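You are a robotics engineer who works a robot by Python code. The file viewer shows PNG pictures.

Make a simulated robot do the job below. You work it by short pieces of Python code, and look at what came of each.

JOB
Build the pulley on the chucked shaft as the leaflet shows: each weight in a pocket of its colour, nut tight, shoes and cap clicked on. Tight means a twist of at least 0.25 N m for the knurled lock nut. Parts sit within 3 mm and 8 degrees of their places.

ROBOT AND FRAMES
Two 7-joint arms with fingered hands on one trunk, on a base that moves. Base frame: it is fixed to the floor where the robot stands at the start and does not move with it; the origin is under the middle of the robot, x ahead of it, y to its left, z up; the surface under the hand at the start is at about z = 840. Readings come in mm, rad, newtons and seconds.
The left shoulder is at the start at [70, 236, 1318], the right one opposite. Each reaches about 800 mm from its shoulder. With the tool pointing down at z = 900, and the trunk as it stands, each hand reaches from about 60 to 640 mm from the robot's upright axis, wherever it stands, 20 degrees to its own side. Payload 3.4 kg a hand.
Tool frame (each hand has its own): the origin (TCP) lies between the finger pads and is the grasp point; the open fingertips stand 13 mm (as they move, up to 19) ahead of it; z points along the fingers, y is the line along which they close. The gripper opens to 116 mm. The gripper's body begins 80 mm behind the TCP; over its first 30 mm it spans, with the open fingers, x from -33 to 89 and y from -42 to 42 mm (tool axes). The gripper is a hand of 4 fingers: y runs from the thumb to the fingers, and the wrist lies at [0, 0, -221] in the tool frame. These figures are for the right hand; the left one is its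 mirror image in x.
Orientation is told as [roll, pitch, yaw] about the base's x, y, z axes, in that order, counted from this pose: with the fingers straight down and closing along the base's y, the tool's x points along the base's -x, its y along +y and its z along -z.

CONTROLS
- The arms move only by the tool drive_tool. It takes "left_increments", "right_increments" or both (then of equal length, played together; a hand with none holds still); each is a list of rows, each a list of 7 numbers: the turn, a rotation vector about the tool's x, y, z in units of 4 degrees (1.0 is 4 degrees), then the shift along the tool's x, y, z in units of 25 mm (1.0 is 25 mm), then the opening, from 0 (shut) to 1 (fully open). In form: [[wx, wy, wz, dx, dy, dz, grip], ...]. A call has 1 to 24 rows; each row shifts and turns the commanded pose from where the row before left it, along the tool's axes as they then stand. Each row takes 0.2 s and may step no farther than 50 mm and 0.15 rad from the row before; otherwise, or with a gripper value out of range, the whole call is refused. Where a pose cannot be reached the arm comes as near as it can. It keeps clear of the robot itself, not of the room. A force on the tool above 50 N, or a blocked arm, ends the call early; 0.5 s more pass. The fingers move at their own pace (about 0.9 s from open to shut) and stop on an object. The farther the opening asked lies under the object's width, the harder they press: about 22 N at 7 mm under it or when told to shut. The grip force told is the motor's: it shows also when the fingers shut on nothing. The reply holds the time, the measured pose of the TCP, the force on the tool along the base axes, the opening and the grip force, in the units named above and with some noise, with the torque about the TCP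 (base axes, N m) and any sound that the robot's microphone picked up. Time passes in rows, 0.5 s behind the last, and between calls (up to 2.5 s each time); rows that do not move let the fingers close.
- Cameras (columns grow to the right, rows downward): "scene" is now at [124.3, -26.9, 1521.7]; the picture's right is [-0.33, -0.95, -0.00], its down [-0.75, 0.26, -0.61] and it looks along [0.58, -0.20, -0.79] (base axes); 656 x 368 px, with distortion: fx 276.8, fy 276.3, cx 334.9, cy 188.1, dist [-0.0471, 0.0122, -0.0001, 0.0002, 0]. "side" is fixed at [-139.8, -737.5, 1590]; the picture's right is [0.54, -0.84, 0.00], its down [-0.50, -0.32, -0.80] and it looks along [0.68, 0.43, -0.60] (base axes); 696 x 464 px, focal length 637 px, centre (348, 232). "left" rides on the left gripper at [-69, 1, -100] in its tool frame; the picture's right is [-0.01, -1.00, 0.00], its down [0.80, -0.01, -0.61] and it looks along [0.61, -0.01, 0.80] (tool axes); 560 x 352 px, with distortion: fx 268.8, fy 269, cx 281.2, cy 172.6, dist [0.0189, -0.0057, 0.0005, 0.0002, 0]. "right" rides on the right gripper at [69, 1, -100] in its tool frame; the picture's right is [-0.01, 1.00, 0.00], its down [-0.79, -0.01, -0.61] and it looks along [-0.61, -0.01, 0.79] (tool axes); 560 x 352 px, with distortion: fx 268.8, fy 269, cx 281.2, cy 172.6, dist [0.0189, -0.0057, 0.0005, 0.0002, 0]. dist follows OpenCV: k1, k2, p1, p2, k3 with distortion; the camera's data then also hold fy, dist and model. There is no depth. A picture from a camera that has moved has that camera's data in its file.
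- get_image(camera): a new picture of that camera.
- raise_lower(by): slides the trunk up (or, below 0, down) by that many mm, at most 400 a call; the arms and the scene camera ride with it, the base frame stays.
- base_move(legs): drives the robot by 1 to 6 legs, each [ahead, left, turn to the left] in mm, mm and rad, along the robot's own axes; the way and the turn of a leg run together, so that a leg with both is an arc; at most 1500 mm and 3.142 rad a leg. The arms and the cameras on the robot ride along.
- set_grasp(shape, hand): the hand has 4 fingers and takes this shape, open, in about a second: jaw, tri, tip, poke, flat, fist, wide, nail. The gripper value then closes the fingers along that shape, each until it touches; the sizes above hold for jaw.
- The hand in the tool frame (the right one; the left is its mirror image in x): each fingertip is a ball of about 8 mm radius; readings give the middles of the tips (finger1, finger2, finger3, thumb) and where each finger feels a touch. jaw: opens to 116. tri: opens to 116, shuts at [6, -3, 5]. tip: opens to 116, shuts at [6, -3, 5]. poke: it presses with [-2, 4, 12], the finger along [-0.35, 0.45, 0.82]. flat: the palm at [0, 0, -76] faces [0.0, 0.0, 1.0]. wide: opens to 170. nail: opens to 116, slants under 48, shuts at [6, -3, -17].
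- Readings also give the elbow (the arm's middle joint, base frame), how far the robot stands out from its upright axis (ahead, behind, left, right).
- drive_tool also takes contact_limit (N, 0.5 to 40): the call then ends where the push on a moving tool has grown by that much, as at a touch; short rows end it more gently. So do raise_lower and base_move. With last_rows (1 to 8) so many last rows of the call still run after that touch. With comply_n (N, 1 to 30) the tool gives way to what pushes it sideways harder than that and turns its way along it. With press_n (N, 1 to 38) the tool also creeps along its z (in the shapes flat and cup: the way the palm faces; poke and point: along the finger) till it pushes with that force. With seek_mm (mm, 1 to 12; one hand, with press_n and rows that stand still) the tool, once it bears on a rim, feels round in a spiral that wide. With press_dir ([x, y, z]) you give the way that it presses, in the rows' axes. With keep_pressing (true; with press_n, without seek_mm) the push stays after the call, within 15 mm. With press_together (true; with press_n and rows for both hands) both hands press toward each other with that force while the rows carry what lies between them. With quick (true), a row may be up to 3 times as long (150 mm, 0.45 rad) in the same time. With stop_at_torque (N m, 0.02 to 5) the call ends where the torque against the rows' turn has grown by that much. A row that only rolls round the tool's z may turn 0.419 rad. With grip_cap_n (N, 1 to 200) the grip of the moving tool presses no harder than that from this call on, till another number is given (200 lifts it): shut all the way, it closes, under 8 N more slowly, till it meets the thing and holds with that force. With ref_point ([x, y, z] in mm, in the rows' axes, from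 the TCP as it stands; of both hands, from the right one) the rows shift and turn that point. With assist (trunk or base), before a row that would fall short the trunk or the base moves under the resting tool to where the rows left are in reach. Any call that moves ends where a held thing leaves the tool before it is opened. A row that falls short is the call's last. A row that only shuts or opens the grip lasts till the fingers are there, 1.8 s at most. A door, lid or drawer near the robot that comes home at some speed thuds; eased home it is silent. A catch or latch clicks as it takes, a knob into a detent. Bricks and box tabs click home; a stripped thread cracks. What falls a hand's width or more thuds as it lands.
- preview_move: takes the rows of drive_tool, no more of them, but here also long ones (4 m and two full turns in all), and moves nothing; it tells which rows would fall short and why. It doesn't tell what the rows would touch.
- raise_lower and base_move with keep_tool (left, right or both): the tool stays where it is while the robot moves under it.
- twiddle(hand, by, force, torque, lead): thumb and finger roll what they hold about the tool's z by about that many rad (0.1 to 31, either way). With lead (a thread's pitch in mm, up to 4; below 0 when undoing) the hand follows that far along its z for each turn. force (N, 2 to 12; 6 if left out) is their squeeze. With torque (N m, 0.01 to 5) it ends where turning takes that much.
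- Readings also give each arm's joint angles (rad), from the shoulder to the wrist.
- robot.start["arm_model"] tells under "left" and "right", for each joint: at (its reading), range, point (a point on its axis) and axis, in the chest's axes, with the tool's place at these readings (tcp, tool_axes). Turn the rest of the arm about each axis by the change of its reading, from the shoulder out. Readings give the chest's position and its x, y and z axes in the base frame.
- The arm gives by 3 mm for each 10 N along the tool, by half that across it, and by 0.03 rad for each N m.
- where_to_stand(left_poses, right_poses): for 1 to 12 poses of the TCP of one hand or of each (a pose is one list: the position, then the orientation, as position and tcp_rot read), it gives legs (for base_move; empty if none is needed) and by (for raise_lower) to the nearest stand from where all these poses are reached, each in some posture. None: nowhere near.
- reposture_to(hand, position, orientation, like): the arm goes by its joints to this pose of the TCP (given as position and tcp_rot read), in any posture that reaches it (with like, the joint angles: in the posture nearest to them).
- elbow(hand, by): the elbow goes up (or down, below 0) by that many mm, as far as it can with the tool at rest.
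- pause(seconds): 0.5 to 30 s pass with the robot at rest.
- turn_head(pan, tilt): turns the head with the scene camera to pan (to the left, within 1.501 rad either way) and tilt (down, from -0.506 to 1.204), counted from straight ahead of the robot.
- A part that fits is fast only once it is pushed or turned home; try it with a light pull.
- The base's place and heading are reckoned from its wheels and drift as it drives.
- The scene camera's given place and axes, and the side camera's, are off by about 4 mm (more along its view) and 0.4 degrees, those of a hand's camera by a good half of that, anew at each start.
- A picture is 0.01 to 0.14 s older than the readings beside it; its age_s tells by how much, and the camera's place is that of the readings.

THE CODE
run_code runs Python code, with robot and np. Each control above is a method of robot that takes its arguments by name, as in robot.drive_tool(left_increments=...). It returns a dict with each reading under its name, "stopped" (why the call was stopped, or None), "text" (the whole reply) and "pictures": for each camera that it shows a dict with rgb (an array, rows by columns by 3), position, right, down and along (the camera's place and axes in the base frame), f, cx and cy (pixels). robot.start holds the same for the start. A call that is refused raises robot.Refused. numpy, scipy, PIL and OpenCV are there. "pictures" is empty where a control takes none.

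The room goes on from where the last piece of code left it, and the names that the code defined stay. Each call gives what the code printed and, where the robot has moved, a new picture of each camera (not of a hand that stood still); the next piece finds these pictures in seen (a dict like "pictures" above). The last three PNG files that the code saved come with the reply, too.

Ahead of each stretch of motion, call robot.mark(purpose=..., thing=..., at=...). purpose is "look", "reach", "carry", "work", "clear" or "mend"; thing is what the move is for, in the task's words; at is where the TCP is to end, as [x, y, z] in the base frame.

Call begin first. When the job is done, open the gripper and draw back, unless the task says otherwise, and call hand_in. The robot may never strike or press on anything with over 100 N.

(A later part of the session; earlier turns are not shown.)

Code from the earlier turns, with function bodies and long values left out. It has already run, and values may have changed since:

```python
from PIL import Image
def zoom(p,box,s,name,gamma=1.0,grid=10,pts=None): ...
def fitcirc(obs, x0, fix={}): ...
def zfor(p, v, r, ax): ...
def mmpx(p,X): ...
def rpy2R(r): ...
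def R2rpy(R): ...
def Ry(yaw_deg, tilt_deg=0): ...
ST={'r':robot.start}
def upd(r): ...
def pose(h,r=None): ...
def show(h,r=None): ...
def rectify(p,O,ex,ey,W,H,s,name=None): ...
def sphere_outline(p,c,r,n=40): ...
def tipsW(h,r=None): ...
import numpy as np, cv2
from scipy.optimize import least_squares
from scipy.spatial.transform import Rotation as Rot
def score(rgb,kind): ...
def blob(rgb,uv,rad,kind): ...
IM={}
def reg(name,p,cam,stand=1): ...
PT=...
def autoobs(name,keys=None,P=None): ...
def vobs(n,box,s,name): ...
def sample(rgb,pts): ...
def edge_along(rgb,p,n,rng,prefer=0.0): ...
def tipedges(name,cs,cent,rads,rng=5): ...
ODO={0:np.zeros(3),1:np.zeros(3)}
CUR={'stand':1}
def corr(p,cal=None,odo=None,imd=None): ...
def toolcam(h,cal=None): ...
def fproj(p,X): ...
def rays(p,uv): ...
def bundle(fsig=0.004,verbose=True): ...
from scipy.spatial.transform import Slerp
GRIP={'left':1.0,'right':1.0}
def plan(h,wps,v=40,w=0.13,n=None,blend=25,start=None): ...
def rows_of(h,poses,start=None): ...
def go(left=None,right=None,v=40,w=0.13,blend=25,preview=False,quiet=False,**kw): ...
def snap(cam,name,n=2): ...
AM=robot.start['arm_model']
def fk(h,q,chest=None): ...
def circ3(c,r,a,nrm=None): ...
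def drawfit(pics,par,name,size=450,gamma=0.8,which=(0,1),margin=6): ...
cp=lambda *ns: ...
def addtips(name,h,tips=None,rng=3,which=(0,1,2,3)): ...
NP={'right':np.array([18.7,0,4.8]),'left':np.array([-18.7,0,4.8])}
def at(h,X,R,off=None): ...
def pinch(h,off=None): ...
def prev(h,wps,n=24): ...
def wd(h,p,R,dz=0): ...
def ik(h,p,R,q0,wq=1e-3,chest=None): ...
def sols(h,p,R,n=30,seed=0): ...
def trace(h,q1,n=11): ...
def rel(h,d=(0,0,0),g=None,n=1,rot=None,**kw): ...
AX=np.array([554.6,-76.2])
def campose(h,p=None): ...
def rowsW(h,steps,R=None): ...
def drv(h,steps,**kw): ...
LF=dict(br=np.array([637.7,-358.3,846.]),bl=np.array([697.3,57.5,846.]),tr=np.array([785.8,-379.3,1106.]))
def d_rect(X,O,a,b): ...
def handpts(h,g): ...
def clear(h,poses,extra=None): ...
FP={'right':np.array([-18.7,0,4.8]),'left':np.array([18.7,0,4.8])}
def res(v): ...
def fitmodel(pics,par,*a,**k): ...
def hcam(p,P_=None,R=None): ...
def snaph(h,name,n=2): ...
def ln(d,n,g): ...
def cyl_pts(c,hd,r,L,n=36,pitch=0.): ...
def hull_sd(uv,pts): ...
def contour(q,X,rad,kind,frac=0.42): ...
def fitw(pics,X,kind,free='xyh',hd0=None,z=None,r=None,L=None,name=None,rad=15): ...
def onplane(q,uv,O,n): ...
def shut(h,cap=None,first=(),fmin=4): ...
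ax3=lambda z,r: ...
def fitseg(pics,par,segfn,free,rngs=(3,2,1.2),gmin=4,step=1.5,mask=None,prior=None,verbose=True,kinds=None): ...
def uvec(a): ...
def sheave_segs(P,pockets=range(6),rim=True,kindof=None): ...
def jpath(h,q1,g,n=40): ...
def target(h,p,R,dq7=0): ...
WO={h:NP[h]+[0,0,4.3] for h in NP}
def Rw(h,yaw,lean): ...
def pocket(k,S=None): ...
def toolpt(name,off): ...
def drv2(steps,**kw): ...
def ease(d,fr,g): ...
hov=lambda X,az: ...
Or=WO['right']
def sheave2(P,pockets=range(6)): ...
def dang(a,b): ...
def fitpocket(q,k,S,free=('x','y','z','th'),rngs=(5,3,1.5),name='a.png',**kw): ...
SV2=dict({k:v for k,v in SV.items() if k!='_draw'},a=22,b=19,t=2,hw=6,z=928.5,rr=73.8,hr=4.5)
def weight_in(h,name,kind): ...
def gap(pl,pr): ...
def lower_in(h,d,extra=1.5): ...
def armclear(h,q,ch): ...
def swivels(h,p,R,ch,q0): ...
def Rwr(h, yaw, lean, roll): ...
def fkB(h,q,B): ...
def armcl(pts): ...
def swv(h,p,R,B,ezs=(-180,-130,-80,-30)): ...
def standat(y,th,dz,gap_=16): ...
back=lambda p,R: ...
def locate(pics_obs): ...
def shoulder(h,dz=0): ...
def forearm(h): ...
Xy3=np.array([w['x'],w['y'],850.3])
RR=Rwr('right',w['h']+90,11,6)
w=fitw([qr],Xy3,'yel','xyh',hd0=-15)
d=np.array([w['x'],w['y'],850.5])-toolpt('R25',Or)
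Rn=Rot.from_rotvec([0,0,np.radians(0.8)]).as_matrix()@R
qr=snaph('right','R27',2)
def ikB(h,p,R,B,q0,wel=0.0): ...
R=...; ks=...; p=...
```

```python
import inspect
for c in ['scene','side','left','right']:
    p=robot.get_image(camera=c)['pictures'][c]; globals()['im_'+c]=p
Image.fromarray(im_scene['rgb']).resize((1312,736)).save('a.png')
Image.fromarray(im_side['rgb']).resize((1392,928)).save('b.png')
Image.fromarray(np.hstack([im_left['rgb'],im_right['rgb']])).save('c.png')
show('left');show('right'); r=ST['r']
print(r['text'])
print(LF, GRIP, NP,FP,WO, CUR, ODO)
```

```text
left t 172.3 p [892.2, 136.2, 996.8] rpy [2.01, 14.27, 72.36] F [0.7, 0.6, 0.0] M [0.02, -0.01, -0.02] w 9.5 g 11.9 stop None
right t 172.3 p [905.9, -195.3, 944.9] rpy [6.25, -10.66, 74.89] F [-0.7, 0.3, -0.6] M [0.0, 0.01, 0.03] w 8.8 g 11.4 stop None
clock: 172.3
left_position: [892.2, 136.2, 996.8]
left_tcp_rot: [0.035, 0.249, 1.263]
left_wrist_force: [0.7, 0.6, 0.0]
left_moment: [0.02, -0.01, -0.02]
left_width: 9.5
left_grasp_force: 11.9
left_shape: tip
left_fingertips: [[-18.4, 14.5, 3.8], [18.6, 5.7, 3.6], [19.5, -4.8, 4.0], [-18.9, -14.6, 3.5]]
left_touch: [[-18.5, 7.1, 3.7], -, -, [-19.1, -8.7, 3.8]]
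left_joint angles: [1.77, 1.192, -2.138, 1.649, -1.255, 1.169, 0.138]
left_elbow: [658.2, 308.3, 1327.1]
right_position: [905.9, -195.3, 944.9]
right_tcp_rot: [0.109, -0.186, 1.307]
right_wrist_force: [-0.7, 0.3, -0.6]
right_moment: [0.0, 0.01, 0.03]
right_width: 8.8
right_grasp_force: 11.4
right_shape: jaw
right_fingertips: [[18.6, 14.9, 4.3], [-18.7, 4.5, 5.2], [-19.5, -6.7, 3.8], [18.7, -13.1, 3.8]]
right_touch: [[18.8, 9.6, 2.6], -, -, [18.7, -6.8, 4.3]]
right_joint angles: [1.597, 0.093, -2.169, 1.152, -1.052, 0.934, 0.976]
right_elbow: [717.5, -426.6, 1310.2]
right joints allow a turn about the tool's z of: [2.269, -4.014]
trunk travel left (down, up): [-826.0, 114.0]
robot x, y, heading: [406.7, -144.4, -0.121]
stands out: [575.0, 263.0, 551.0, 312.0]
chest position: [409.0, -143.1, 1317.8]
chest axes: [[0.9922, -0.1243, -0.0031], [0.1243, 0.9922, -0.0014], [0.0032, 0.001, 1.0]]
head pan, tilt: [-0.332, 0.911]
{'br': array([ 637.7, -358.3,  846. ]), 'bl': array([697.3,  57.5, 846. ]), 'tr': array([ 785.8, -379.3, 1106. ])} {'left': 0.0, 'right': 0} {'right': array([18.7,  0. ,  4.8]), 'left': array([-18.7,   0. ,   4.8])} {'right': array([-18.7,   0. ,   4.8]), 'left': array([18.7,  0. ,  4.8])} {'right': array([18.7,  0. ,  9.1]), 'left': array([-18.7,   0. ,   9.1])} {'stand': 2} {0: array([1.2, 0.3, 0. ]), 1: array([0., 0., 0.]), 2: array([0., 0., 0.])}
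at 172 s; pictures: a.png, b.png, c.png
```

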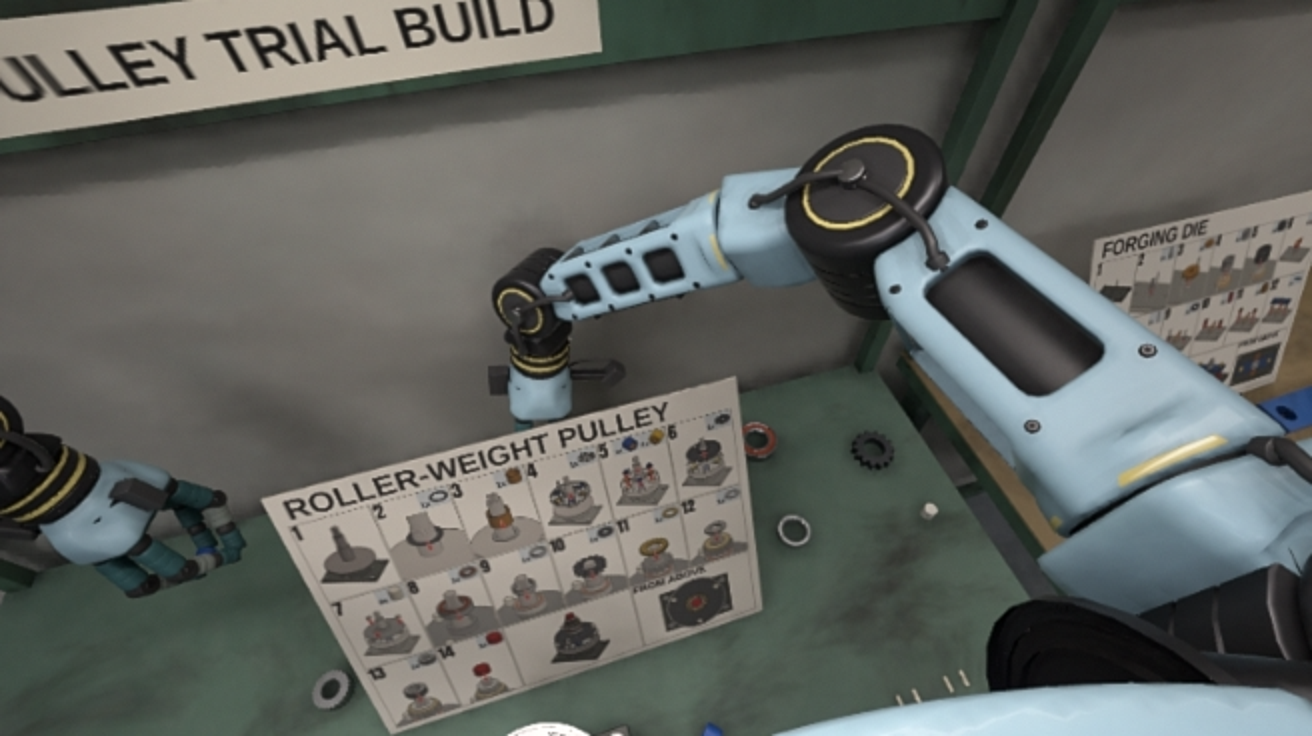

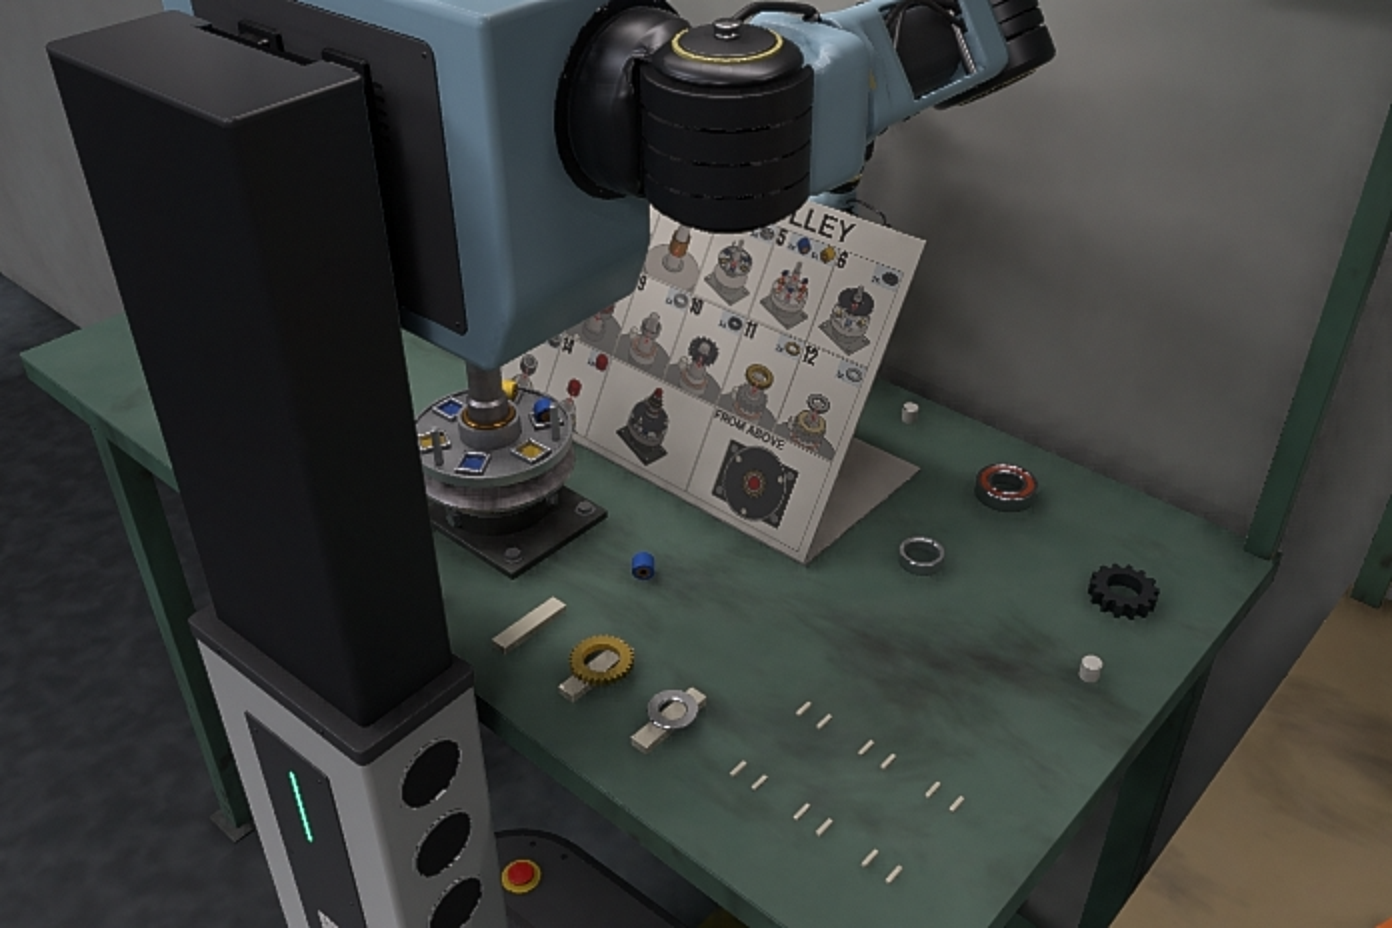

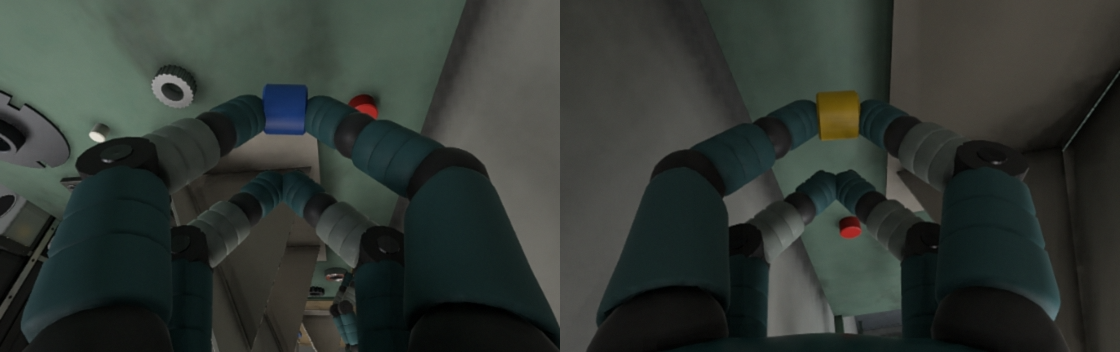

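```python
print(np.round(AM['left']['range'],2).tolist()); print(np.round(AM['right']['range'],2).tolist())
wr=[((872,-440,972),Rw('right',80,12),None),((825,-535,985),Rw('right',83,14),None)]
pl=plan('right',wr); clear('right',pl); prev('right',wr)
def cont(h,seq,B,q0,n=5,verb=True):
    q=np.array(q0,float); p0,R0,_=fkB(h,q,B); rg=np.array(AM[h]['range']); worst=0
    for nm,p,R in seq:
        sl=Slerp([0,1],Rot.from_matrix([R0,R])); em=0
        for t in np.linspace(0,1,n+1)[1:]:
            q,e=ikB(h,p0+(np.array(p)-p0)*t,sl([t]).as_matrix()[0],B,q); em=max(em,e)
        m=np.minimum(q-rg[:,0],rg[:,1]-q); p0,R0=np.array(p,float),R; pts=fkB(h,q,B)[2]
        if verb: print('  ',h,nm,'e %.2f/%.2f'%(e,em),'q',np.round(q,2).tolist(),'marg %.2f j%d'%(m.min(),m.argmin()+1),'wd',round(np.linalg.norm(pts[5]-pts[1])),'elb',np.round(pts[3]).astype(int).tolist(),'wr',np.round(pts[5]).astype(int).tolist())
        worst=max(worst,em)
    return q,worst
qL=np.array(ST['r']['left_joint angles']); qR=np.array(ST['r']['right_joint angles'])
B2=(409,-143.1,1317.8,-0.121)
qR2,_=cont('right',[('a',wr[0][0],wr[0][1]),('b',wr[1][0],wr[1][1])],B2,qR)
FO={'right':np.array([-18.7,0,9.1]),'left':np.array([18.7,0,9.1])}
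def pk(h,k,mode,lean):
    X,az=pocket(k,SV2)
    if mode=='std': R=Rw(h,az if h=='left' else az-180,lean); o=WO[h]
    if mode=='in': R=Rw(h,az-180 if h=='left' else az,-lean); o=WO[h]
    if mode=='fp': R=Rw(h,az if h=='left' else az-180,lean); o=FO[h]
    return (f'k{k}{mode}',at(h,X,R,o),R)
def pw(h,X,yaw,lean=12,o=None): R=Rw(h,yaw,lean); return ('pick',at(h,X,R,WO[h] if o is None else o),R)
Y1=(423.4,-105,850.3); B1=(552.9,-242.3,850.3)
for B in [(150,-100,1318,0),(200,-120,1318,0),(200,-60,1318,0)]:
    print(B)
    cont('left',[pk('left',1,'std',45),pw('left',Y1,174),pk('left',2,'std',45)],B,qL)
    cont('right',[pk('right',4,'std',45),pw('right',B1,123),pk('right',3,'in',20)],B,qR2)
    cont('right',[pk('right',4,'std',45),pw('right',B1,123,-12,FO['right']),pk('right',3,'fp',10)],B,qR2)
```

```text
[[-1.15, 2.97], [-0.4, 2.57], [-2.57, 2.57], [0.03, 2.51], [-2.86, 2.86], [-2.01, 2.01], [-3.0, 3.0]]
[[-1.15, 2.97], [-0.4, 2.57], [-2.57, 2.57], [0.03, 2.51], [-2.86, 2.86], [-2.01, 2.01], [-3.0, 3.0]]
right clear {'leaf': 54, 'shaft': 318, 'table': 90, 'disc': 260, 'wall': 5} wrist dist 440 508
every row is in reach
   right a e 0.00/0.00 q [1.26, 0.95, -1.55, 1.58, -1.59, 1.21, 0.65] marg 0.80 j6 wd 448 elb [595, -609, 1263] wr [864, -485, 1189]
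   right b e 0.00/0.00 q [1.18, 1.23, -1.45, 1.62, -1.48, 1.24, 0.34] marg 0.77 j6 wd 440 elb [528, -643, 1276] wr [818, -588, 1200]
(150, -100, 1318, 0)
   left k1std e 0.00/0.00 q [0.95, 0.9, -1.45, 1.76, -1.28, 0.83, 0.41] marg 0.75 j4 wd 413 elb [377, 334, 1209] wr [577, 125, 1115]
   left pick e 0.00/0.00 q [0.51, 0.33, -1.46, 1.91, -2.8, 1.59, 2.94] marg 0.06 j5 wd 381 elb [351, 200, 1086] wr [394, -102, 1080]
   left k2std e 0.43/0.43 q [-0.22, 0.55, -0.58, 2.31, -2.86, 1.02, 1.71] marg 0.00 j5 wd 288 elb [189, 266, 1076] wr [407, 57, 1117]
   right k4std e 0.00/0.00 q [0.85, 0.86, -1.4, 1.91, -1.68, 0.68, 0.92] marg 0.60 j4 wd 381 elb [371, -523, 1191] wr [534, -277, 1115]
   right pick e 0.00/0.00 q [0.98, 0.73, -1.58, 1.67, -1.86, 1.14, 0.38] marg 0.84 j4 wd 430 elb [403, -495, 1195] wr [569, -267, 1080]
   right k3in e 0.00/0.00 q [1.32, 0.42, -1.96, 2.13, -2.4, 1.25, -0.06] marg 0.38 j4 wd 330 elb [467, -422, 1245] wr [420, -137, 1149]
   right k4std e 0.00/0.00 q [0.85, 0.86, -1.4, 1.91, -1.68, 0.68, 0.92] marg 0.60 j4 wd 381 elb [371, -523, 1191] wr [534, -277, 1115]
   right pick e 0.00/0.00 q [1.15, 0.62, -1.84, 1.74, -2.2, 1.29, 0.75] marg 0.66 j5 wd 415 elb [432, -470, 1214] wr [537, -217, 1080]
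   right k3fp e 0.00/0.00 q [0.9, 0.44, -1.5, 2.03, -2.36, 1.56, 2.69] marg 0.31 j7 wd 355 elb [423, -424, 1160] wr [455, -121, 1162]
(200, -120, 1318, 0)
   left k1std e 0.00/0.00 q [0.9, 1.06, -1.47, 1.96, -1.33, 0.76, 0.43] marg 0.55 j4 wd 370 elb [393, 343, 1222] wr [577, 125, 1115]
   left pick e 0.11/0.11 q [0.44, 0.42, -1.52, 2.05, -2.86, 1.62, 3.0] marg 0.00 j5 wd 349 elb [382, 203, 1082] wr [399, -102, 1081]
   left k2std e 0.23/0.76 q [-0.89, -0.39, -0.19, 2.45, -2.86, 1.06, 0.57] marg 0.00 j5 wd 252 elb [91, 9, 1137] wr [392, 52, 1109]
   right k4std e 0.00/0.00 q [0.77, 0.88, -1.41, 2.07, -1.94, 0.66, 1.15] marg 0.44 j4 wd 345 elb [408, -546, 1181] wr [534, -277, 1115]
   right pick e 0.00/0.00 q [0.94, 0.76, -1.62, 1.85, -1.98, 1.14, 0.55] marg 0.67 j4 wd 394 elb [443, -522, 1189] wr [569, -267, 1080]
   right k3in e 0.00/0.00 q [1.36, 0.27, -2.05, 2.19, -2.43, 1.31, 0.16] marg 0.32 j4 wd 315 elb [529, -403, 1250] wr [420, -137, 1149]
   right k4std e 0.00/0.00 q [0.77, 0.88, -1.41, 2.07, -1.94, 0.66, 1.15] marg 0.44 j4 wd 345 elb [408, -546, 1181] wr [534, -277, 1115]
   right pick e 0.00/0.00 q [1.14, 0.61, -1.89, 1.89, -2.26, 1.34, 0.92] marg 0.60 j5 wd 385 elb [482, -488, 1210] wr [537, -217, 1080]
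   right k3fp e 0.00/0.00 q [0.8, 0.36, -1.51, 2.1, -2.47, 1.66, 2.79] marg 0.21 j7 wd 337 elb [460, -425, 1135] wr [455, -121, 1162]
(200, -60, 1318, 0)
   left k1std e 0.00/0.00 q [0.91, 0.89, -1.48, 1.94, -1.5, 0.73, 0.66] marg 0.57 j4 wd 374 elb [422, 373, 1201] wr [577, 125, 1115]
   left pick e 0.16/0.16 q [0.45, 0.2, -1.52, 1.87, -2.86, 1.66, 3.0] marg 0.00 j5 wd 390 elb [388, 203, 1072] wr [400, -102, 1081]
   left k2std e 0.87/0.87 q [1.23, 0.61, -2.03, 2.35, -2.86, 1.18, 3.0] marg 0.00 j5 wd 277 elb [489, 313, 1227] wr [421, 29, 1141]
   right k4std e 0.00/0.00 q [0.76, 1.07, -1.4, 2.11, -1.71, 0.61, 0.89] marg 0.41 j4 wd 336 elb [379, -521, 1210] wr [534, -277, 1115]
   right pick e 0.00/0.00 q [0.88, 0.94, -1.54, 1.89, -1.94, 1.12, 0.4] marg 0.63 j4 wd 386 elb [411, -498, 1201] wr [569, -267, 1080]
   right k3in e 0.00/0.00 q [1.28, 0.56, -2.04, 2.35, -2.56, 1.33, 0.02] marg 0.17 j4 wd 277 elb [499, -418, 1236] wr [420, -137, 1149]
   right k4std e 0.00/0.00 q [0.76, 1.07, -1.4, 2.11, -1.71, 0.61, 0.89] marg 0.41 j4 wd 336 elb [379, -521, 1210] wr [534, -277, 1115]
   right pick e 0.00/0.00 q [1.08, 0.82, -1.83, 1.97, -2.32, 1.31, 0.8] marg 0.54 j5 wd 368 elb [446, -475, 1215] wr [537, -217, 1080]
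   right k3fp e 0.00/0.00 q [0.77, 0.6, -1.48, 2.26, -2.47, 1.61, 2.73] marg 0.25 j4 wd 299 elb [439, -425, 1148] wr [455, -121, 1162]
at 172 s; pictures: scene, side
```

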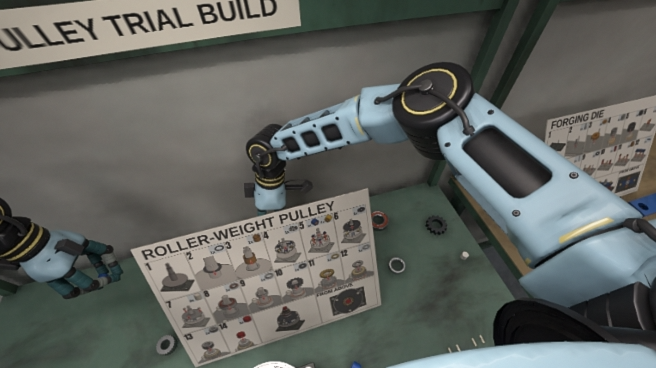

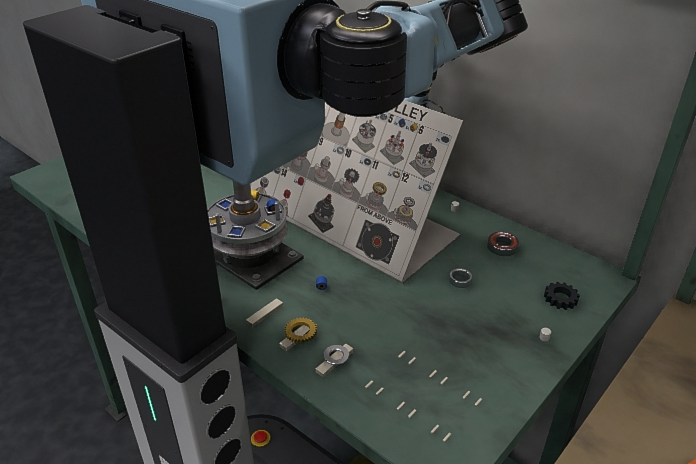

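```python
rgs=np.array(AM['left']['range'])
def marg(q): return np.minimum(q-rgs[:,0],rgs[:,1]-q).min()
def cont2(h,seq,B,q0):
    out=[];q=q0
    for s in seq:
        q,e=cont(h,[s],B,q,n=4,verb=False); out.append('%s %.2f(%.2f)'%(s[0],marg(q),e))
    return ' '.join(out)
for z in (1318,1400):
  for x in (0,50,100):
    for y in (-100,):
        B=(x,y,z,0)
        print(B,'L',cont2('left',[pk('left',1,'std',45),pw('left',Y1,174),pk('left',2,'std',45)],B,qL),'| R',cont2('right',[pk('right',4,'std',45),pw('right',B1,123),pk('right',3,'std',45)],B,qR2))
```

```text
(0, -100, 1318, 0) L k1std 0.83(0.00) pick 0.28(0.00) k2std 0.21(0.00) | R k4std 0.89(0.00) pick 0.66(0.00) k3std 0.00(0.01)
(50, -100, 1318, 0) L k1std 1.01(0.00) pick 0.21(0.00) k2std 0.08(0.00) | R k4std 1.04(0.00) pick 0.83(0.00) k3std 0.00(0.16)
(100, -100, 1318, 0) L k1std 0.99(0.00) pick 0.14(0.00) k2std 0.00(0.13) | R k4std 0.81(0.00) pick 0.85(0.00) k3std 0.00(0.45)
(0, -100, 1400, 0) L k1std 0.18(0.08) pick 0.29(0.00) k2std 0.11(0.00) | R k4std 0.72(0.00) pick 0.17(0.44) k3std 0.00(4.09)
(50, -100, 1400, 0) L k1std 0.87(0.00) pick 0.21(0.00) k2std 0.00(0.11) | R k4std 0.91(0.00) pick 0.67(0.00) k3std 0.00(0.62)
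(100, -100, 1400, 0) L k1std 1.04(0.00) pick 0.11(0.00) k2std 0.00(0.42) | R k4std 1.04(0.00) pick 0.87(0.00) k3std 0.00(0.92)
at 172 s; pictures: none, as the robot has not moved
```

```python
for z in (1200,1260):
  for x in (0,50):
    for y in (-160,-100,-40):
        B=(x,y,z,0)
        print(B,'L',cont2('left',[pk('left',1,'std',45),pw('left',Y1,174),pk('left',2,'std',45)],B,qL),'| R',cont2('right',[pk('right',4,'std',45),pw('right',B1,123),pk('right',3,'std',45)],B,qR2))
```

```text
(0, -160, 1200, 0) L k1std 0.75(0.00) pick 0.26(0.00) k2std 0.41(0.00) | R k4std 0.85(0.00) pick 0.67(0.00) k3std 0.21(0.00)
(0, -100, 1200, 0) L k1std 0.82(0.00) pick 0.22(0.00) k2std 0.46(0.00) | R k4std 1.00(0.00) pick 0.66(0.00) k3std 0.23(0.00)
(0, -40, 1200, 0) L k1std 0.84(0.00) pick 0.19(0.00) k2std 0.38(0.00) | R k4std 0.96(0.00) pick 0.65(0.00) k3std 0.27(0.00)
(50, -160, 1200, 0) L k1std 0.85(0.00) pick 0.18(0.00) k2std 0.22(0.00) | R k4std 0.90(0.00) pick 0.69(0.00) k3std 0.14(0.00)
(50, -100, 1200, 0) L k1std 0.92(0.00) pick 0.14(0.00) k2std 0.27(0.00) | R k4std 0.84(0.00) pick 0.68(0.00) k3std 0.14(0.00)
(50, -40, 1200, 0) L k1std 0.97(0.00) pick 0.11(0.00) k2std 0.28(0.00) | R k4std 0.82(0.00) pick 0.67(0.00) k3std 0.18(0.00)
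(0, -160, 1260, 0) L k1std 0.79(0.00) pick 0.31(0.00) k2std 0.44(0.00) | R k4std 0.81(0.00) pick 0.62(0.00) k3std 0.09(0.00)
(0, -100, 1260, 0) L k1std 0.86(0.00) pick 0.26(0.00) k2std 0.32(0.00) | R k4std 0.96(0.00) pick 0.73(0.00) k3std 0.08(0.00)
(0, -40, 1260, 0) L k1std 0.78(0.00) pick 0.22(0.00) k2std 0.25(0.00) | R k4std 1.02(0.00) pick 0.72(0.00) k3std 0.11(0.00)
(50, -160, 1260, 0) L k1std 0.90(0.00) pick 0.24(0.00) k2std 0.31(0.00) | R k4std 0.94(0.00) pick 0.76(0.00) k3std 0.01(0.00)
(50, -100, 1260, 0) L k1std 0.97(0.00) pick 0.19(0.00) k2std 0.20(0.00) | R k4std 0.92(0.00) pick 0.75(0.00) k3std 0.00(0.00)
(50, -40, 1260, 0) L k1std 0.96(0.00) pick 0.15(0.00) k2std 0.13(0.00) | R k4std 0.90(0.00) pick 0.75(0.00) k3std 0.01(0.00)
at 172 s; pictures: none, as the robot has not moved
```

```python
robot.mark(purpose='carry',thing='yellow weight',at=[825,-535,985])
r=go(right=wr,v=38); forearm('right'); show('left')
```

```text
right t 175.3 p [826.7, -539.3, 986.0] rpy [0.06, -14.21, 82.91] F [0.7, 0.6, 0.6] M [-0.01, 0.04, 0.01] w 9.1 g 12.0 stop None
   err [ 1.7 -4.3  1. ] [0.21, 0.03, -0.08] tips [[19.0, 14.3, 3.0], [-18.7, 4.5, 5.2], [-19.5, -6.7, 3.8], [18.7, -13.1, 3.8]] q [1.738, 1.176, -2.138, 1.625, -1.265, 1.065, 0.3]
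["right joints allow a turn about the tool's z of: [2.793, -3.316]"]
right wrist [ 820.2 -593.3 1200.6] n 897 elbow [ 538.7 -646.8 1323.2] clear 188
left t 175.3 p [891.4, 134.5, 996.8] rpy [1.95, 14.21, 72.36] F [0.4, -0.4, 0.5] M [0.01, -0.03, 0.03] w 9.5 g 11.7 stop None
at 175 s; pictures: scene, right, side
```

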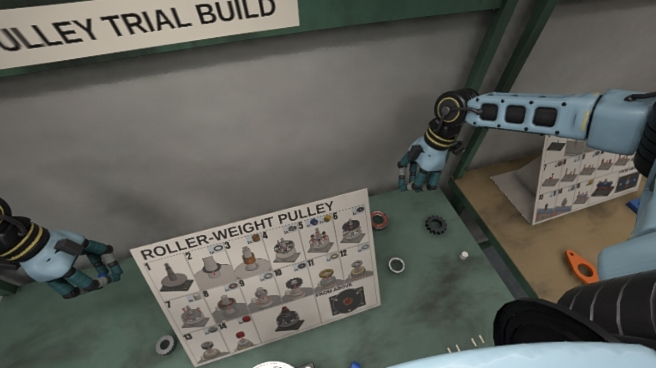

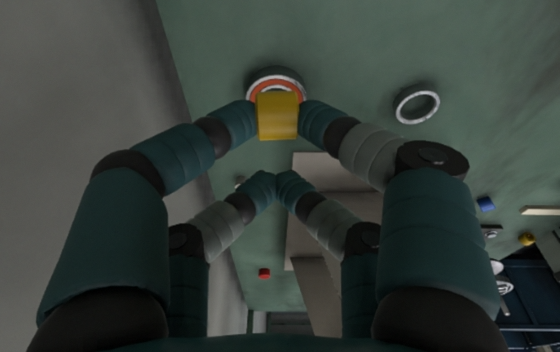

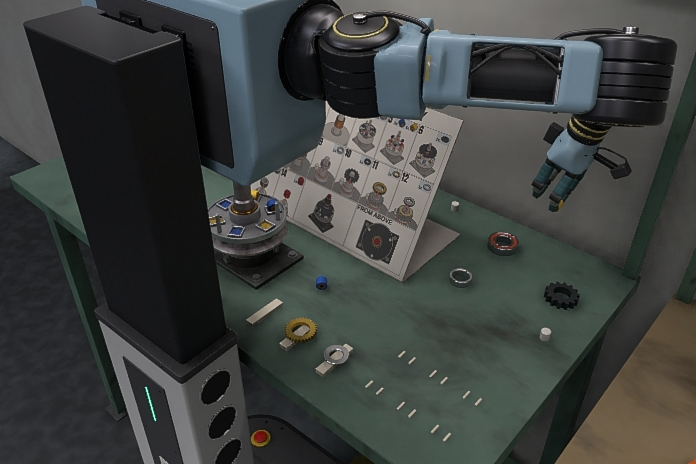

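```python
snaph('right','r_far',3); snap('scene','s_far',3); snap('side','d_far',3)
robot.mark(purpose='carry',thing='yellow and blue weights',at=[462,-455,985])
r=upd(robot.base_move(legs=[[-405,8,0.121]])); print(r['text'])
```

```text
clock: 178.0
left_position: [447.9, 232.0, 995.6]
left_tcp_rot: [0.038, 0.248, 1.391]
left_wrist_force: [-0.5, 0.0, -0.1]
left_moment: [-0.01, -0.05, 0.0]
left_width: 9.5
left_grasp_force: 11.9
left_shape: tip
left_fingertips: [[-18.4, 14.5, 3.8], [18.6, 5.7, 3.6], [19.5, -4.8, 4.0], [-18.9, -14.6, 3.5]]
left_touch: [[-19.0, 7.7, 4.0], -, -, [-19.0, -9.2, 3.7]]
left_joint angles: [1.794, 1.18, -2.173, 1.642, -1.237, 1.159, 0.131]
left_elbow: [191.3, 375.0, 1327.7]
right_position: [467.9, -444.1, 984.8]
right_tcp_rot: [0.002, -0.249, 1.574]
right_wrist_force: [-0.1, -0.5, -0.1]
right_moment: [-0.02, -0.03, 0.02]
right_width: 9.1
right_grasp_force: 11.7
right_shape: jaw
right_fingertips: [[19.0, 14.3, 3.0], [-18.7, 4.5, 5.2], [-19.5, -6.7, 3.8], [18.7, -13.1, 3.8]]
right_touch: [[18.8, 8.7, 3.5], -, -, [18.7, -7.7, 3.7]]
right_joint angles: [1.737, 1.173, -2.136, 1.621, -1.264, 1.065, 0.302]
right_elbow: [195.8, -584.7, 1320.4]
trunk travel left (down, up): [-824.0, 116.0]
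robot x, y, heading: [-4.2, -106.9, 0.002]
stands out: [524.0, 263.0, 548.0, 546.0]
chest position: [3.0, -107.4, 1317.3]
chest axes: [[1.0, 0.0014, -0.0049], [-0.0014, 1.0, -0.0001], [0.0049, 0.0001, 1.0]]
head pan, tilt: [-0.332, 0.911]
at 178 s; pictures: scene, right, left, side
```

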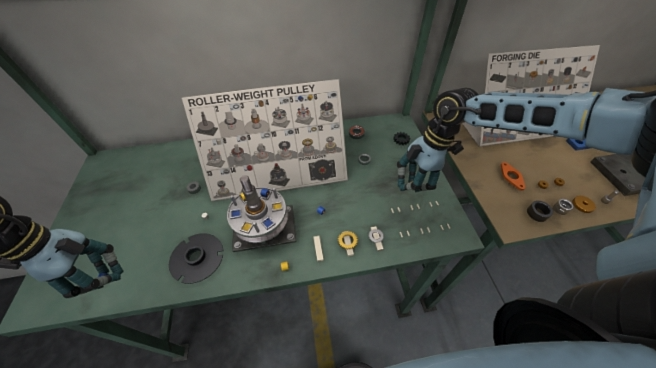

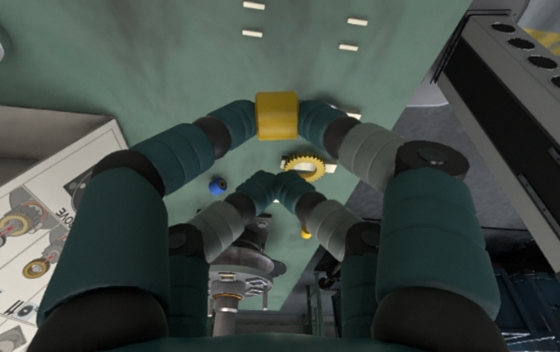

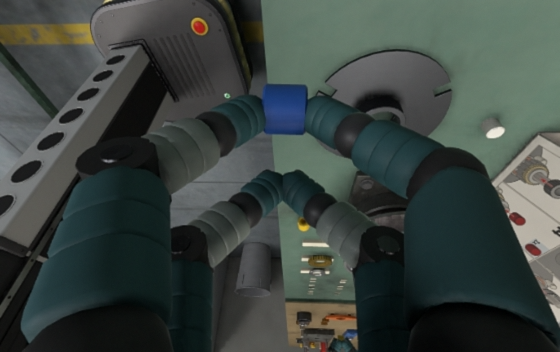

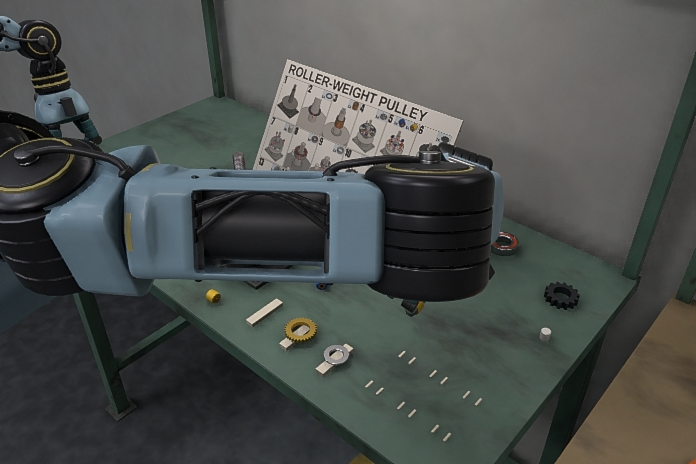

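```python
CUR['stand']=3; ODO[3]=np.zeros(3)
snap('scene','s3a',3); snaph('left','l3a',3); snaph('right','r3a',3)
robot.mark(purpose='carry',thing='yellow and blue weights',at=[468,-444,985])
r=upd(robot.raise_lower(by=-115,keep_tool='both')); show('left'); show('right'); print(r['left_joint angles'],r['right_joint angles'],r['left_elbow'],r['right_elbow'],r['chest position'])
snap('scene','s3b',3)
print(list(PT.keys()) if isinstance(PT,dict) else PT); print(list(IM.keys())); print(SV2.keys())
```

```text
left t 180.6 p [445.1, 231.0, 997.8] rpy [2.01, 14.21, 79.58] F [-0.8, -0.3, 0.4] M [0.0, 0.0, -0.01] w 9.5 g 11.8 stop None
right t 180.6 p [464.0, -442.9, 986.2] rpy [0.0, -14.27, 90.18] F [-0.4, 0.3, -0.1] M [0.01, 0.0, 0.01] w 9.1 g 11.8 stop None
[2.009, 1.251, -2.063, 1.71, -1.199, 1.456, 0.208] [1.941, 1.255, -2.018, 1.703, -1.239, 1.365, 0.38] [171.3, 379.3, 1238.3] [172.3, -595.0, 1230.3] [0.4, -108.3, 1204.5]
['blue1', 'blue2', 'yel1', 'yel2', 'shoeR', 'shoeL', 'shoeB', 'ygear', 'st0', 'st1', 'st2', 'st3', 'st4', 'st5', 'st6', 'st7', 'st8', 'st9', 'lf_tr', 'lf_br', 'lf_tl', 'lf_bl', 'bp_fr', 'bp_br', 'bp_bl', 'top', 'spacer', 'washer', 'thrust']
['S0', 'C0', 'R0', 'L0', 'C1', 'R1', 'L1', 'L2', 'C2', 'R2', 'R3', 'R4', 'L4', 'R5', 'R6', 'L5', 'S5', 'R7', 'L6', 'R8', 'C3', 'L7', 'L8', 'L9', 'C4', 'L10', 'R9', 'S9', 'L11', 'R10', 'R11', 'R12', 'R13', 'R14', 'R15', 'R16', 'R17', 'C5', 'L12', 'R18', 'L13', 'R19', 'L14', 'R20', 'L15', 'L16', 'L17', 'R21', 'R22', 'L18', 'S10', 'C6', 'L19', 'R23', 'L20', 'L21', 'L22', 'L23', 'R24', 'R25', 'R26', 'R27', 'r_far', 's_far', 'd_far', 's3a', 'l3a', 'r3a', 's3b']
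dict_keys(['x', 'y', 'z', 'th', 'rp', 'a', 'b', 'hw', 'rr', 'hr', 't'])
at 181 s; pictures: scene, side
```

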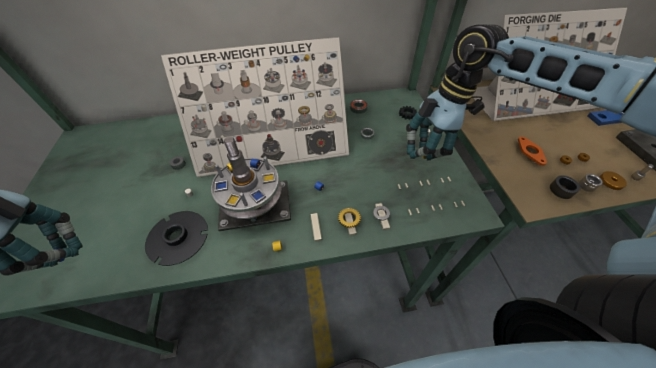

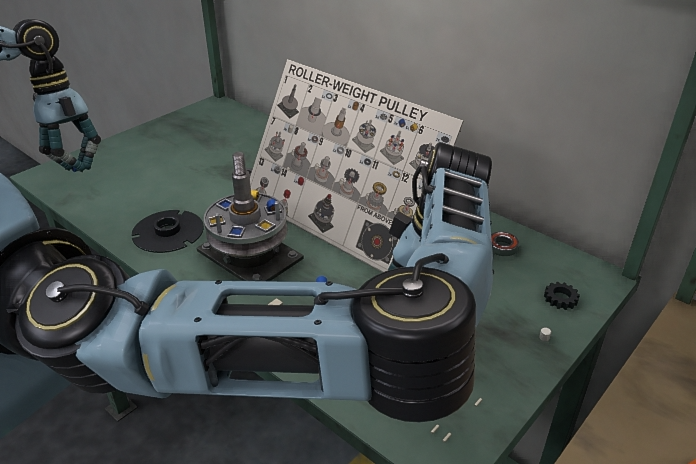

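```python
print({k:np.round(v,1).tolist() for k,v in PT.items()})
qa,qb=cp('s3a','s3b')
ks=['blue1','yel1','shoeL','ygear','lf_tr','lf_br','lf_tl','lf_bl','top','spacer','washer','st0','st1','st2','st3','st4','st5']
Xs=np.array([PT[k] for k in ks])
zoom(qb,(130,20,480,280),4,'a.png',0.8,grid=20,pts=[fproj(qb,Xs),fproj(qb,sheave2(SV2)[0])])
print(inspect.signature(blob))
```

```text
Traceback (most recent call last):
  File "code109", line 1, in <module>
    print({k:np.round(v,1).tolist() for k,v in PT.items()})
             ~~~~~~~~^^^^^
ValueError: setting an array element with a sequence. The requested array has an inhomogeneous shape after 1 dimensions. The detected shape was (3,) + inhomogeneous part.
at 181 s; pictures: none, as the robot has not moved
```

```python
for k,v in PT.items(): print(k,v)
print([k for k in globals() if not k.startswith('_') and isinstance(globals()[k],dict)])
```

```text
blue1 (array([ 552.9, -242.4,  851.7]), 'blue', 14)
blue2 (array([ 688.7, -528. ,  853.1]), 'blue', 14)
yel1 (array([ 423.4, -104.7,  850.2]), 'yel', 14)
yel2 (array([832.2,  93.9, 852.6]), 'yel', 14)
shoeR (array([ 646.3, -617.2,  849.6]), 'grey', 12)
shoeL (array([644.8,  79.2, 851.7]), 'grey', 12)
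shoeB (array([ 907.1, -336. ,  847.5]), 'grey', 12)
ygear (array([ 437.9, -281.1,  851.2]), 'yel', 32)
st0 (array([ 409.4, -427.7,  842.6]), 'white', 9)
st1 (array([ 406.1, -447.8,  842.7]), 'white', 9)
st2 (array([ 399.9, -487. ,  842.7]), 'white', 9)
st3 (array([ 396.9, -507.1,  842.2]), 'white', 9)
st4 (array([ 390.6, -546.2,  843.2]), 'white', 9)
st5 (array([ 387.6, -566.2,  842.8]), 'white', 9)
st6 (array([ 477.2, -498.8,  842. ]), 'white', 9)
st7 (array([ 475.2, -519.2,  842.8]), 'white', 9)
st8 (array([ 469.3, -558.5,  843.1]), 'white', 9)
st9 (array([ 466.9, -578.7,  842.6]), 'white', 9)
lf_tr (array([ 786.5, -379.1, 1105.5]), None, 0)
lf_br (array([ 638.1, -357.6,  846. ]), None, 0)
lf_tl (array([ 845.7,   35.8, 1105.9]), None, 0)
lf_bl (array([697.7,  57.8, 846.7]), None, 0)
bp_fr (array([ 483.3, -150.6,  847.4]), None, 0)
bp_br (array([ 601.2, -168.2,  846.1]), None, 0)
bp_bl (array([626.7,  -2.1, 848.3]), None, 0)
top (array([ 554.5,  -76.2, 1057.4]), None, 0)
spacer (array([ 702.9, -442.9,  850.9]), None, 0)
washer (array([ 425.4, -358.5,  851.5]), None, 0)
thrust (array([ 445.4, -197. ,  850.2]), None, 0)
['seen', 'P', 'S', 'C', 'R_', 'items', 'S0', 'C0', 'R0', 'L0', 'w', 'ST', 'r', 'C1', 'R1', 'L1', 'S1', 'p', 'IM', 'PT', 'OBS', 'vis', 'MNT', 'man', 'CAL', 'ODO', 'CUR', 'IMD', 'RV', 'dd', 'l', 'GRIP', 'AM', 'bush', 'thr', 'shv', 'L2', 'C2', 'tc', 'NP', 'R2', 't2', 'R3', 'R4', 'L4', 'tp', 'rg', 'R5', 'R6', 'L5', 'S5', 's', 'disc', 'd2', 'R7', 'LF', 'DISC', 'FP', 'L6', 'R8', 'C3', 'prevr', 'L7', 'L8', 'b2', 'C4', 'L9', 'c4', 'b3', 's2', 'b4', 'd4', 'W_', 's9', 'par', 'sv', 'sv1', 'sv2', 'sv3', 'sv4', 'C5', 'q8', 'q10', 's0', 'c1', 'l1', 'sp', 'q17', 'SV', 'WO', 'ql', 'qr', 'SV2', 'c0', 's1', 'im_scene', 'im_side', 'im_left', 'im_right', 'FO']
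at 181 s; pictures: none, as the robot has not moved
```

```python
def auto_locate(names,keys=None):
    obs=[]
    for n in names:
        q=corr(IM[n])
        for k,(X,kind,rad) in PT.items():
            if kind is None or k in('blue2','yel2') or (keys and k not in keys): continue
            uv=fproj(q,X)[0]; dist=np.linalg.norm(X-q['position']); rp=(rad+6)*q['f']/dist
            if not(10<uv[0]<q['rgb'].shape[1]-10 and 10<uv[1]<q['rgb'].shape[0]-10): continue
            try: b=blob(q['rgb'],uv,rp,kind)
            except Exception as e: b=None
            if b is None: continue
            b=np.array(b[0] if isinstance(b,tuple) and hasattr(b[0],'__len__') else b,float)[:2]
            if np.linalg.norm(b-uv)<5: obs.append((q,X,b))
    print(len(obs)); return locate(obs)
for n in('s3a','s3b'): v,T=auto_locate([n],[k for k in PT if k not in('shoeR','shoeB')])
qb=corr(IM['s3b'])
zoom(qb,(130,110,400,280),5,'a.png',0.8,grid=20,pts=[fproj(qb,np.array([x[0] for x in PT.values()])),fproj(qb,sheave2(SV2)[0][::3])])
```

```text
14
offset [-0.8  6.7] 0.33 res [ 0.3 -0.1 -0.3 -0.2 -0.4  0.3 -0.1 -0.1  0.  -0.2 -0.  -0.2  0.  -0.1  0.  -0.1 -0.  -0.2 -0.  -0.   0.2  0.5  0.1  0.1  0.2  0.   0.1  0.2]
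14
offset [-2.6  6.2] 0.34 res [ 0.3  0.  -0.2 -0.2 -0.4  0.2 -0.1 -0.2 -0.1 -0.2  0.  -0.1  0.1  0.2  0.   0.1 -0.1 -0.2  0.  -0.1  0.2  0.6  0.1  0.1  0.1 -0.2  0.1  0.1]
at 181 s; pictures: a.png
```

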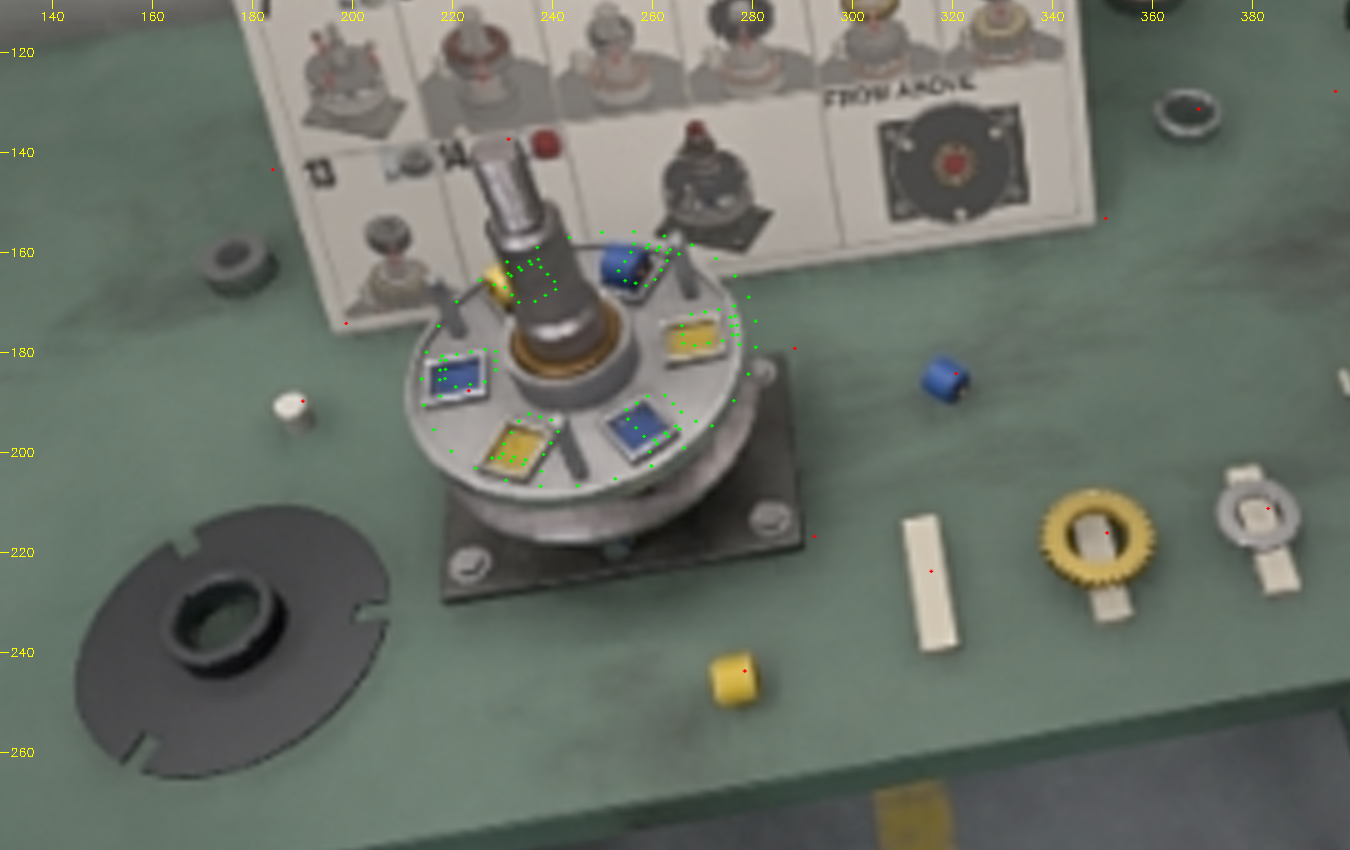

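```python
c00=np.array([555,-76,0.]); AXW=np.array(AX).copy(); SVW=dict(SV2); LFW={k:v.copy() for k,v in LF.items()}
TC={'v':np.zeros(3)}
def w2c(X):
    v=TC['v']; return (np.array(X,float)-c00)@Rot.from_rotvec([0,0,v[2]]).as_matrix().T+c00+[v[0],v[1],0]
def c2w(X):
    v=TC['v']; return (np.array(X,float)-c00-[v[0],v[1],0])@Rot.from_rotvec([0,0,v[2]]).as_matrix()+c00
def cq(n):
    q=corr(IM[n]); Z=Rot.from_rotvec([0,0,TC['v'][2]]).as_matrix(); q['position']=w2c(q['position'])
    for k in('right','down','along'): q[k]=Z@q[k]
    return q
def rebase(v):
    global AX,SV2
    TC['v']=np.array(v,float); ODO[CUR['stand']]=np.r_[(c2w(c00)-c00)[:2],-v[2]]
    AX=w2c(np.r_[AXW,0])[:2]; c=w2c([SVW['x'],SVW['y'],0]); SV2=dict(SVW,x=c[0],y=c[1],th=SVW['th']+np.degrees(v[2]))
    for k in LFW: LF[k]=w2c(LFW[k])
    print('AX',AX,{k:round(float(SV2[k]),1) for k in('x','y','z','th')})
rebase([-2.2,6.3,np.radians(0.33)])
XL,azL=pocket(1,SV2); XR,azR=pocket(4,SV2)
RL=Rw('left',azL,45); RR=Rw('right',azR-180,45)
pL=at('left',hov(XL,azL),RL,WO['left']); pR=at('right',hov(XR,azR),RR,WO['right'])
wl=[(pL+uvec(azL)*45+[-15,0,22],RL,None),(pL,RL,None,22)]
wr=[(pR+uvec(azR)*45+[-10,0,22],RR,None),(pR,RR,None,22)]
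pl=plan('left',wl,n=14);pr=plan('right',wr,n=14); clear('left',pl); clear('right',pr); print(gap(pl,pr),pL,pR)
go(left=wl,right=wr,preview=True);
```

```text
AX [552.4 -69.9] {'x': 553.3, 'y': -69.9, 'z': 928.5, 'th': 24.3}
left clear {'leaf': 141, 'shaft': 17, 'table': 115, 'disc': -8, 'wall': 402} wrist dist 428 511
right clear {'leaf': 135, 'shaft': 17, 'table': 115, 'disc': -8, 'wall': 379} wrist dist 425 473
60.82238799526749 [558.8 -14.9 980.2] [ 547.8 -124.9  980.2]
11 rows; every row is in reach
left fingertips at the last pose, as now bent (base frame): [[546.0, -1.0, 963.0], [552.0, -29.0, 990.0], [563.0, -30.0, 990.0], [574.0, -4.0, 963.0]]
right fingertips at the last pose, as now bent (base frame): [[533.0, -135.0, 965.0], [545.0, -108.0, 990.0], [556.0, -110.0, 991.0], [560.0, -137.0, 964.0]]
at 181 s; pictures: scene, side
```

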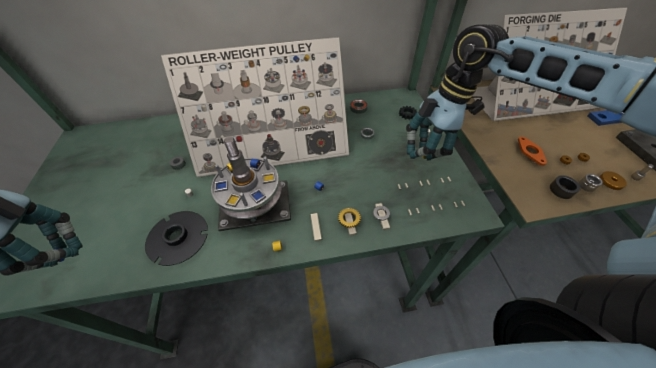

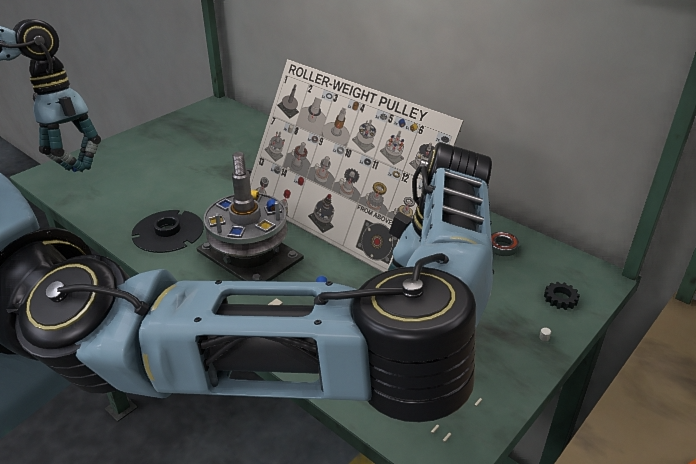

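```python
robot.mark(purpose='carry',thing='blue and yellow weights',at=pL.round().tolist())
r=go(left=wl,right=wr)
ql=snaph('left','L30'); qr=snaph('right','R30')
PL_=fitpocket(ql,1,SV2,name='a.png'); PR_=fitpocket(qr,4,SV2,name='b.png')
YL=weight_in('left','L30','blue'); YR=weight_in('right','R30','yel')
dL=pocket(1,PL_)[0]-YL; dR=pocket(4,PR_)[0]-YR; print(dL,dR)
```

```text
left t 184.3 p [558.9, -12.8, 979.8] rpy [0.17, 45.09, 84.45] F [0.2, 0.6, -0.1] M [0.02, -0.04, 0.01] w 9.5 g 12.1 stop None
   err [ 0.1  2.1 -0.4] [-0.08, 0.13, 0.0] tips [[-18.4, 14.5, 3.8], [18.6, 5.7, 3.6], [19.5, -4.8, 4.0], [-18.9, -14.6, 3.5]] q [1.607, 0.639, -1.854, 1.197, -0.642, 1.098, 0.147]
right t 184.3 p [551.3, -124.7, 980.9] rpy [-0.11, -45.26, 84.51] F [0.6, -0.1, -0.5] M [0.02, -0.01, 0.0] w 9.1 g 12.1 stop None
   err [3.5 0.2 0.7] [0.25, -0.11, 0.1] tips [[19.0, 14.3, 3.0], [-18.7, 4.5, 5.2], [-19.5, -6.7, 3.8], [18.7, -13.1, 3.8]] q [1.62, 0.609, -1.845, 1.44, -0.834, 0.775, 0.562]
["left joints allow a turn about the tool's z of: [3.316, -3.142]", "right joints allow a turn about the tool's z of: [2.967, -3.665]"]
{'x': 551.57, 'y': -69.76, 'z': 927.29, 'th': 23.43, 'rp': 52.03, 'a': 21.9, 'b': 18.9, 'hw': 6.0, 'rr': 73.8, 'hr': 4.5, 't': 2.3} n 112 mad 0.35
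{'x': 552.99, 'y': -68.59, 'z': 928.44, 'th': 23.67, 'rp': 52.03, 'a': 21.9, 'b': 18.9, 'hw': 6.0, 'rr': 73.8, 'hr': 4.5, 't': 2.3} n 108 mad 0.15
weight in tool [-18.7  -0.3   9.1]
weight in tool [17.7  0.3  8.6]
[ -2.7 -11.7 -23.1] [ -2.8  10.5 -23.6]
at 184 s; pictures: scene, right, left, side, a.png, b.png
```

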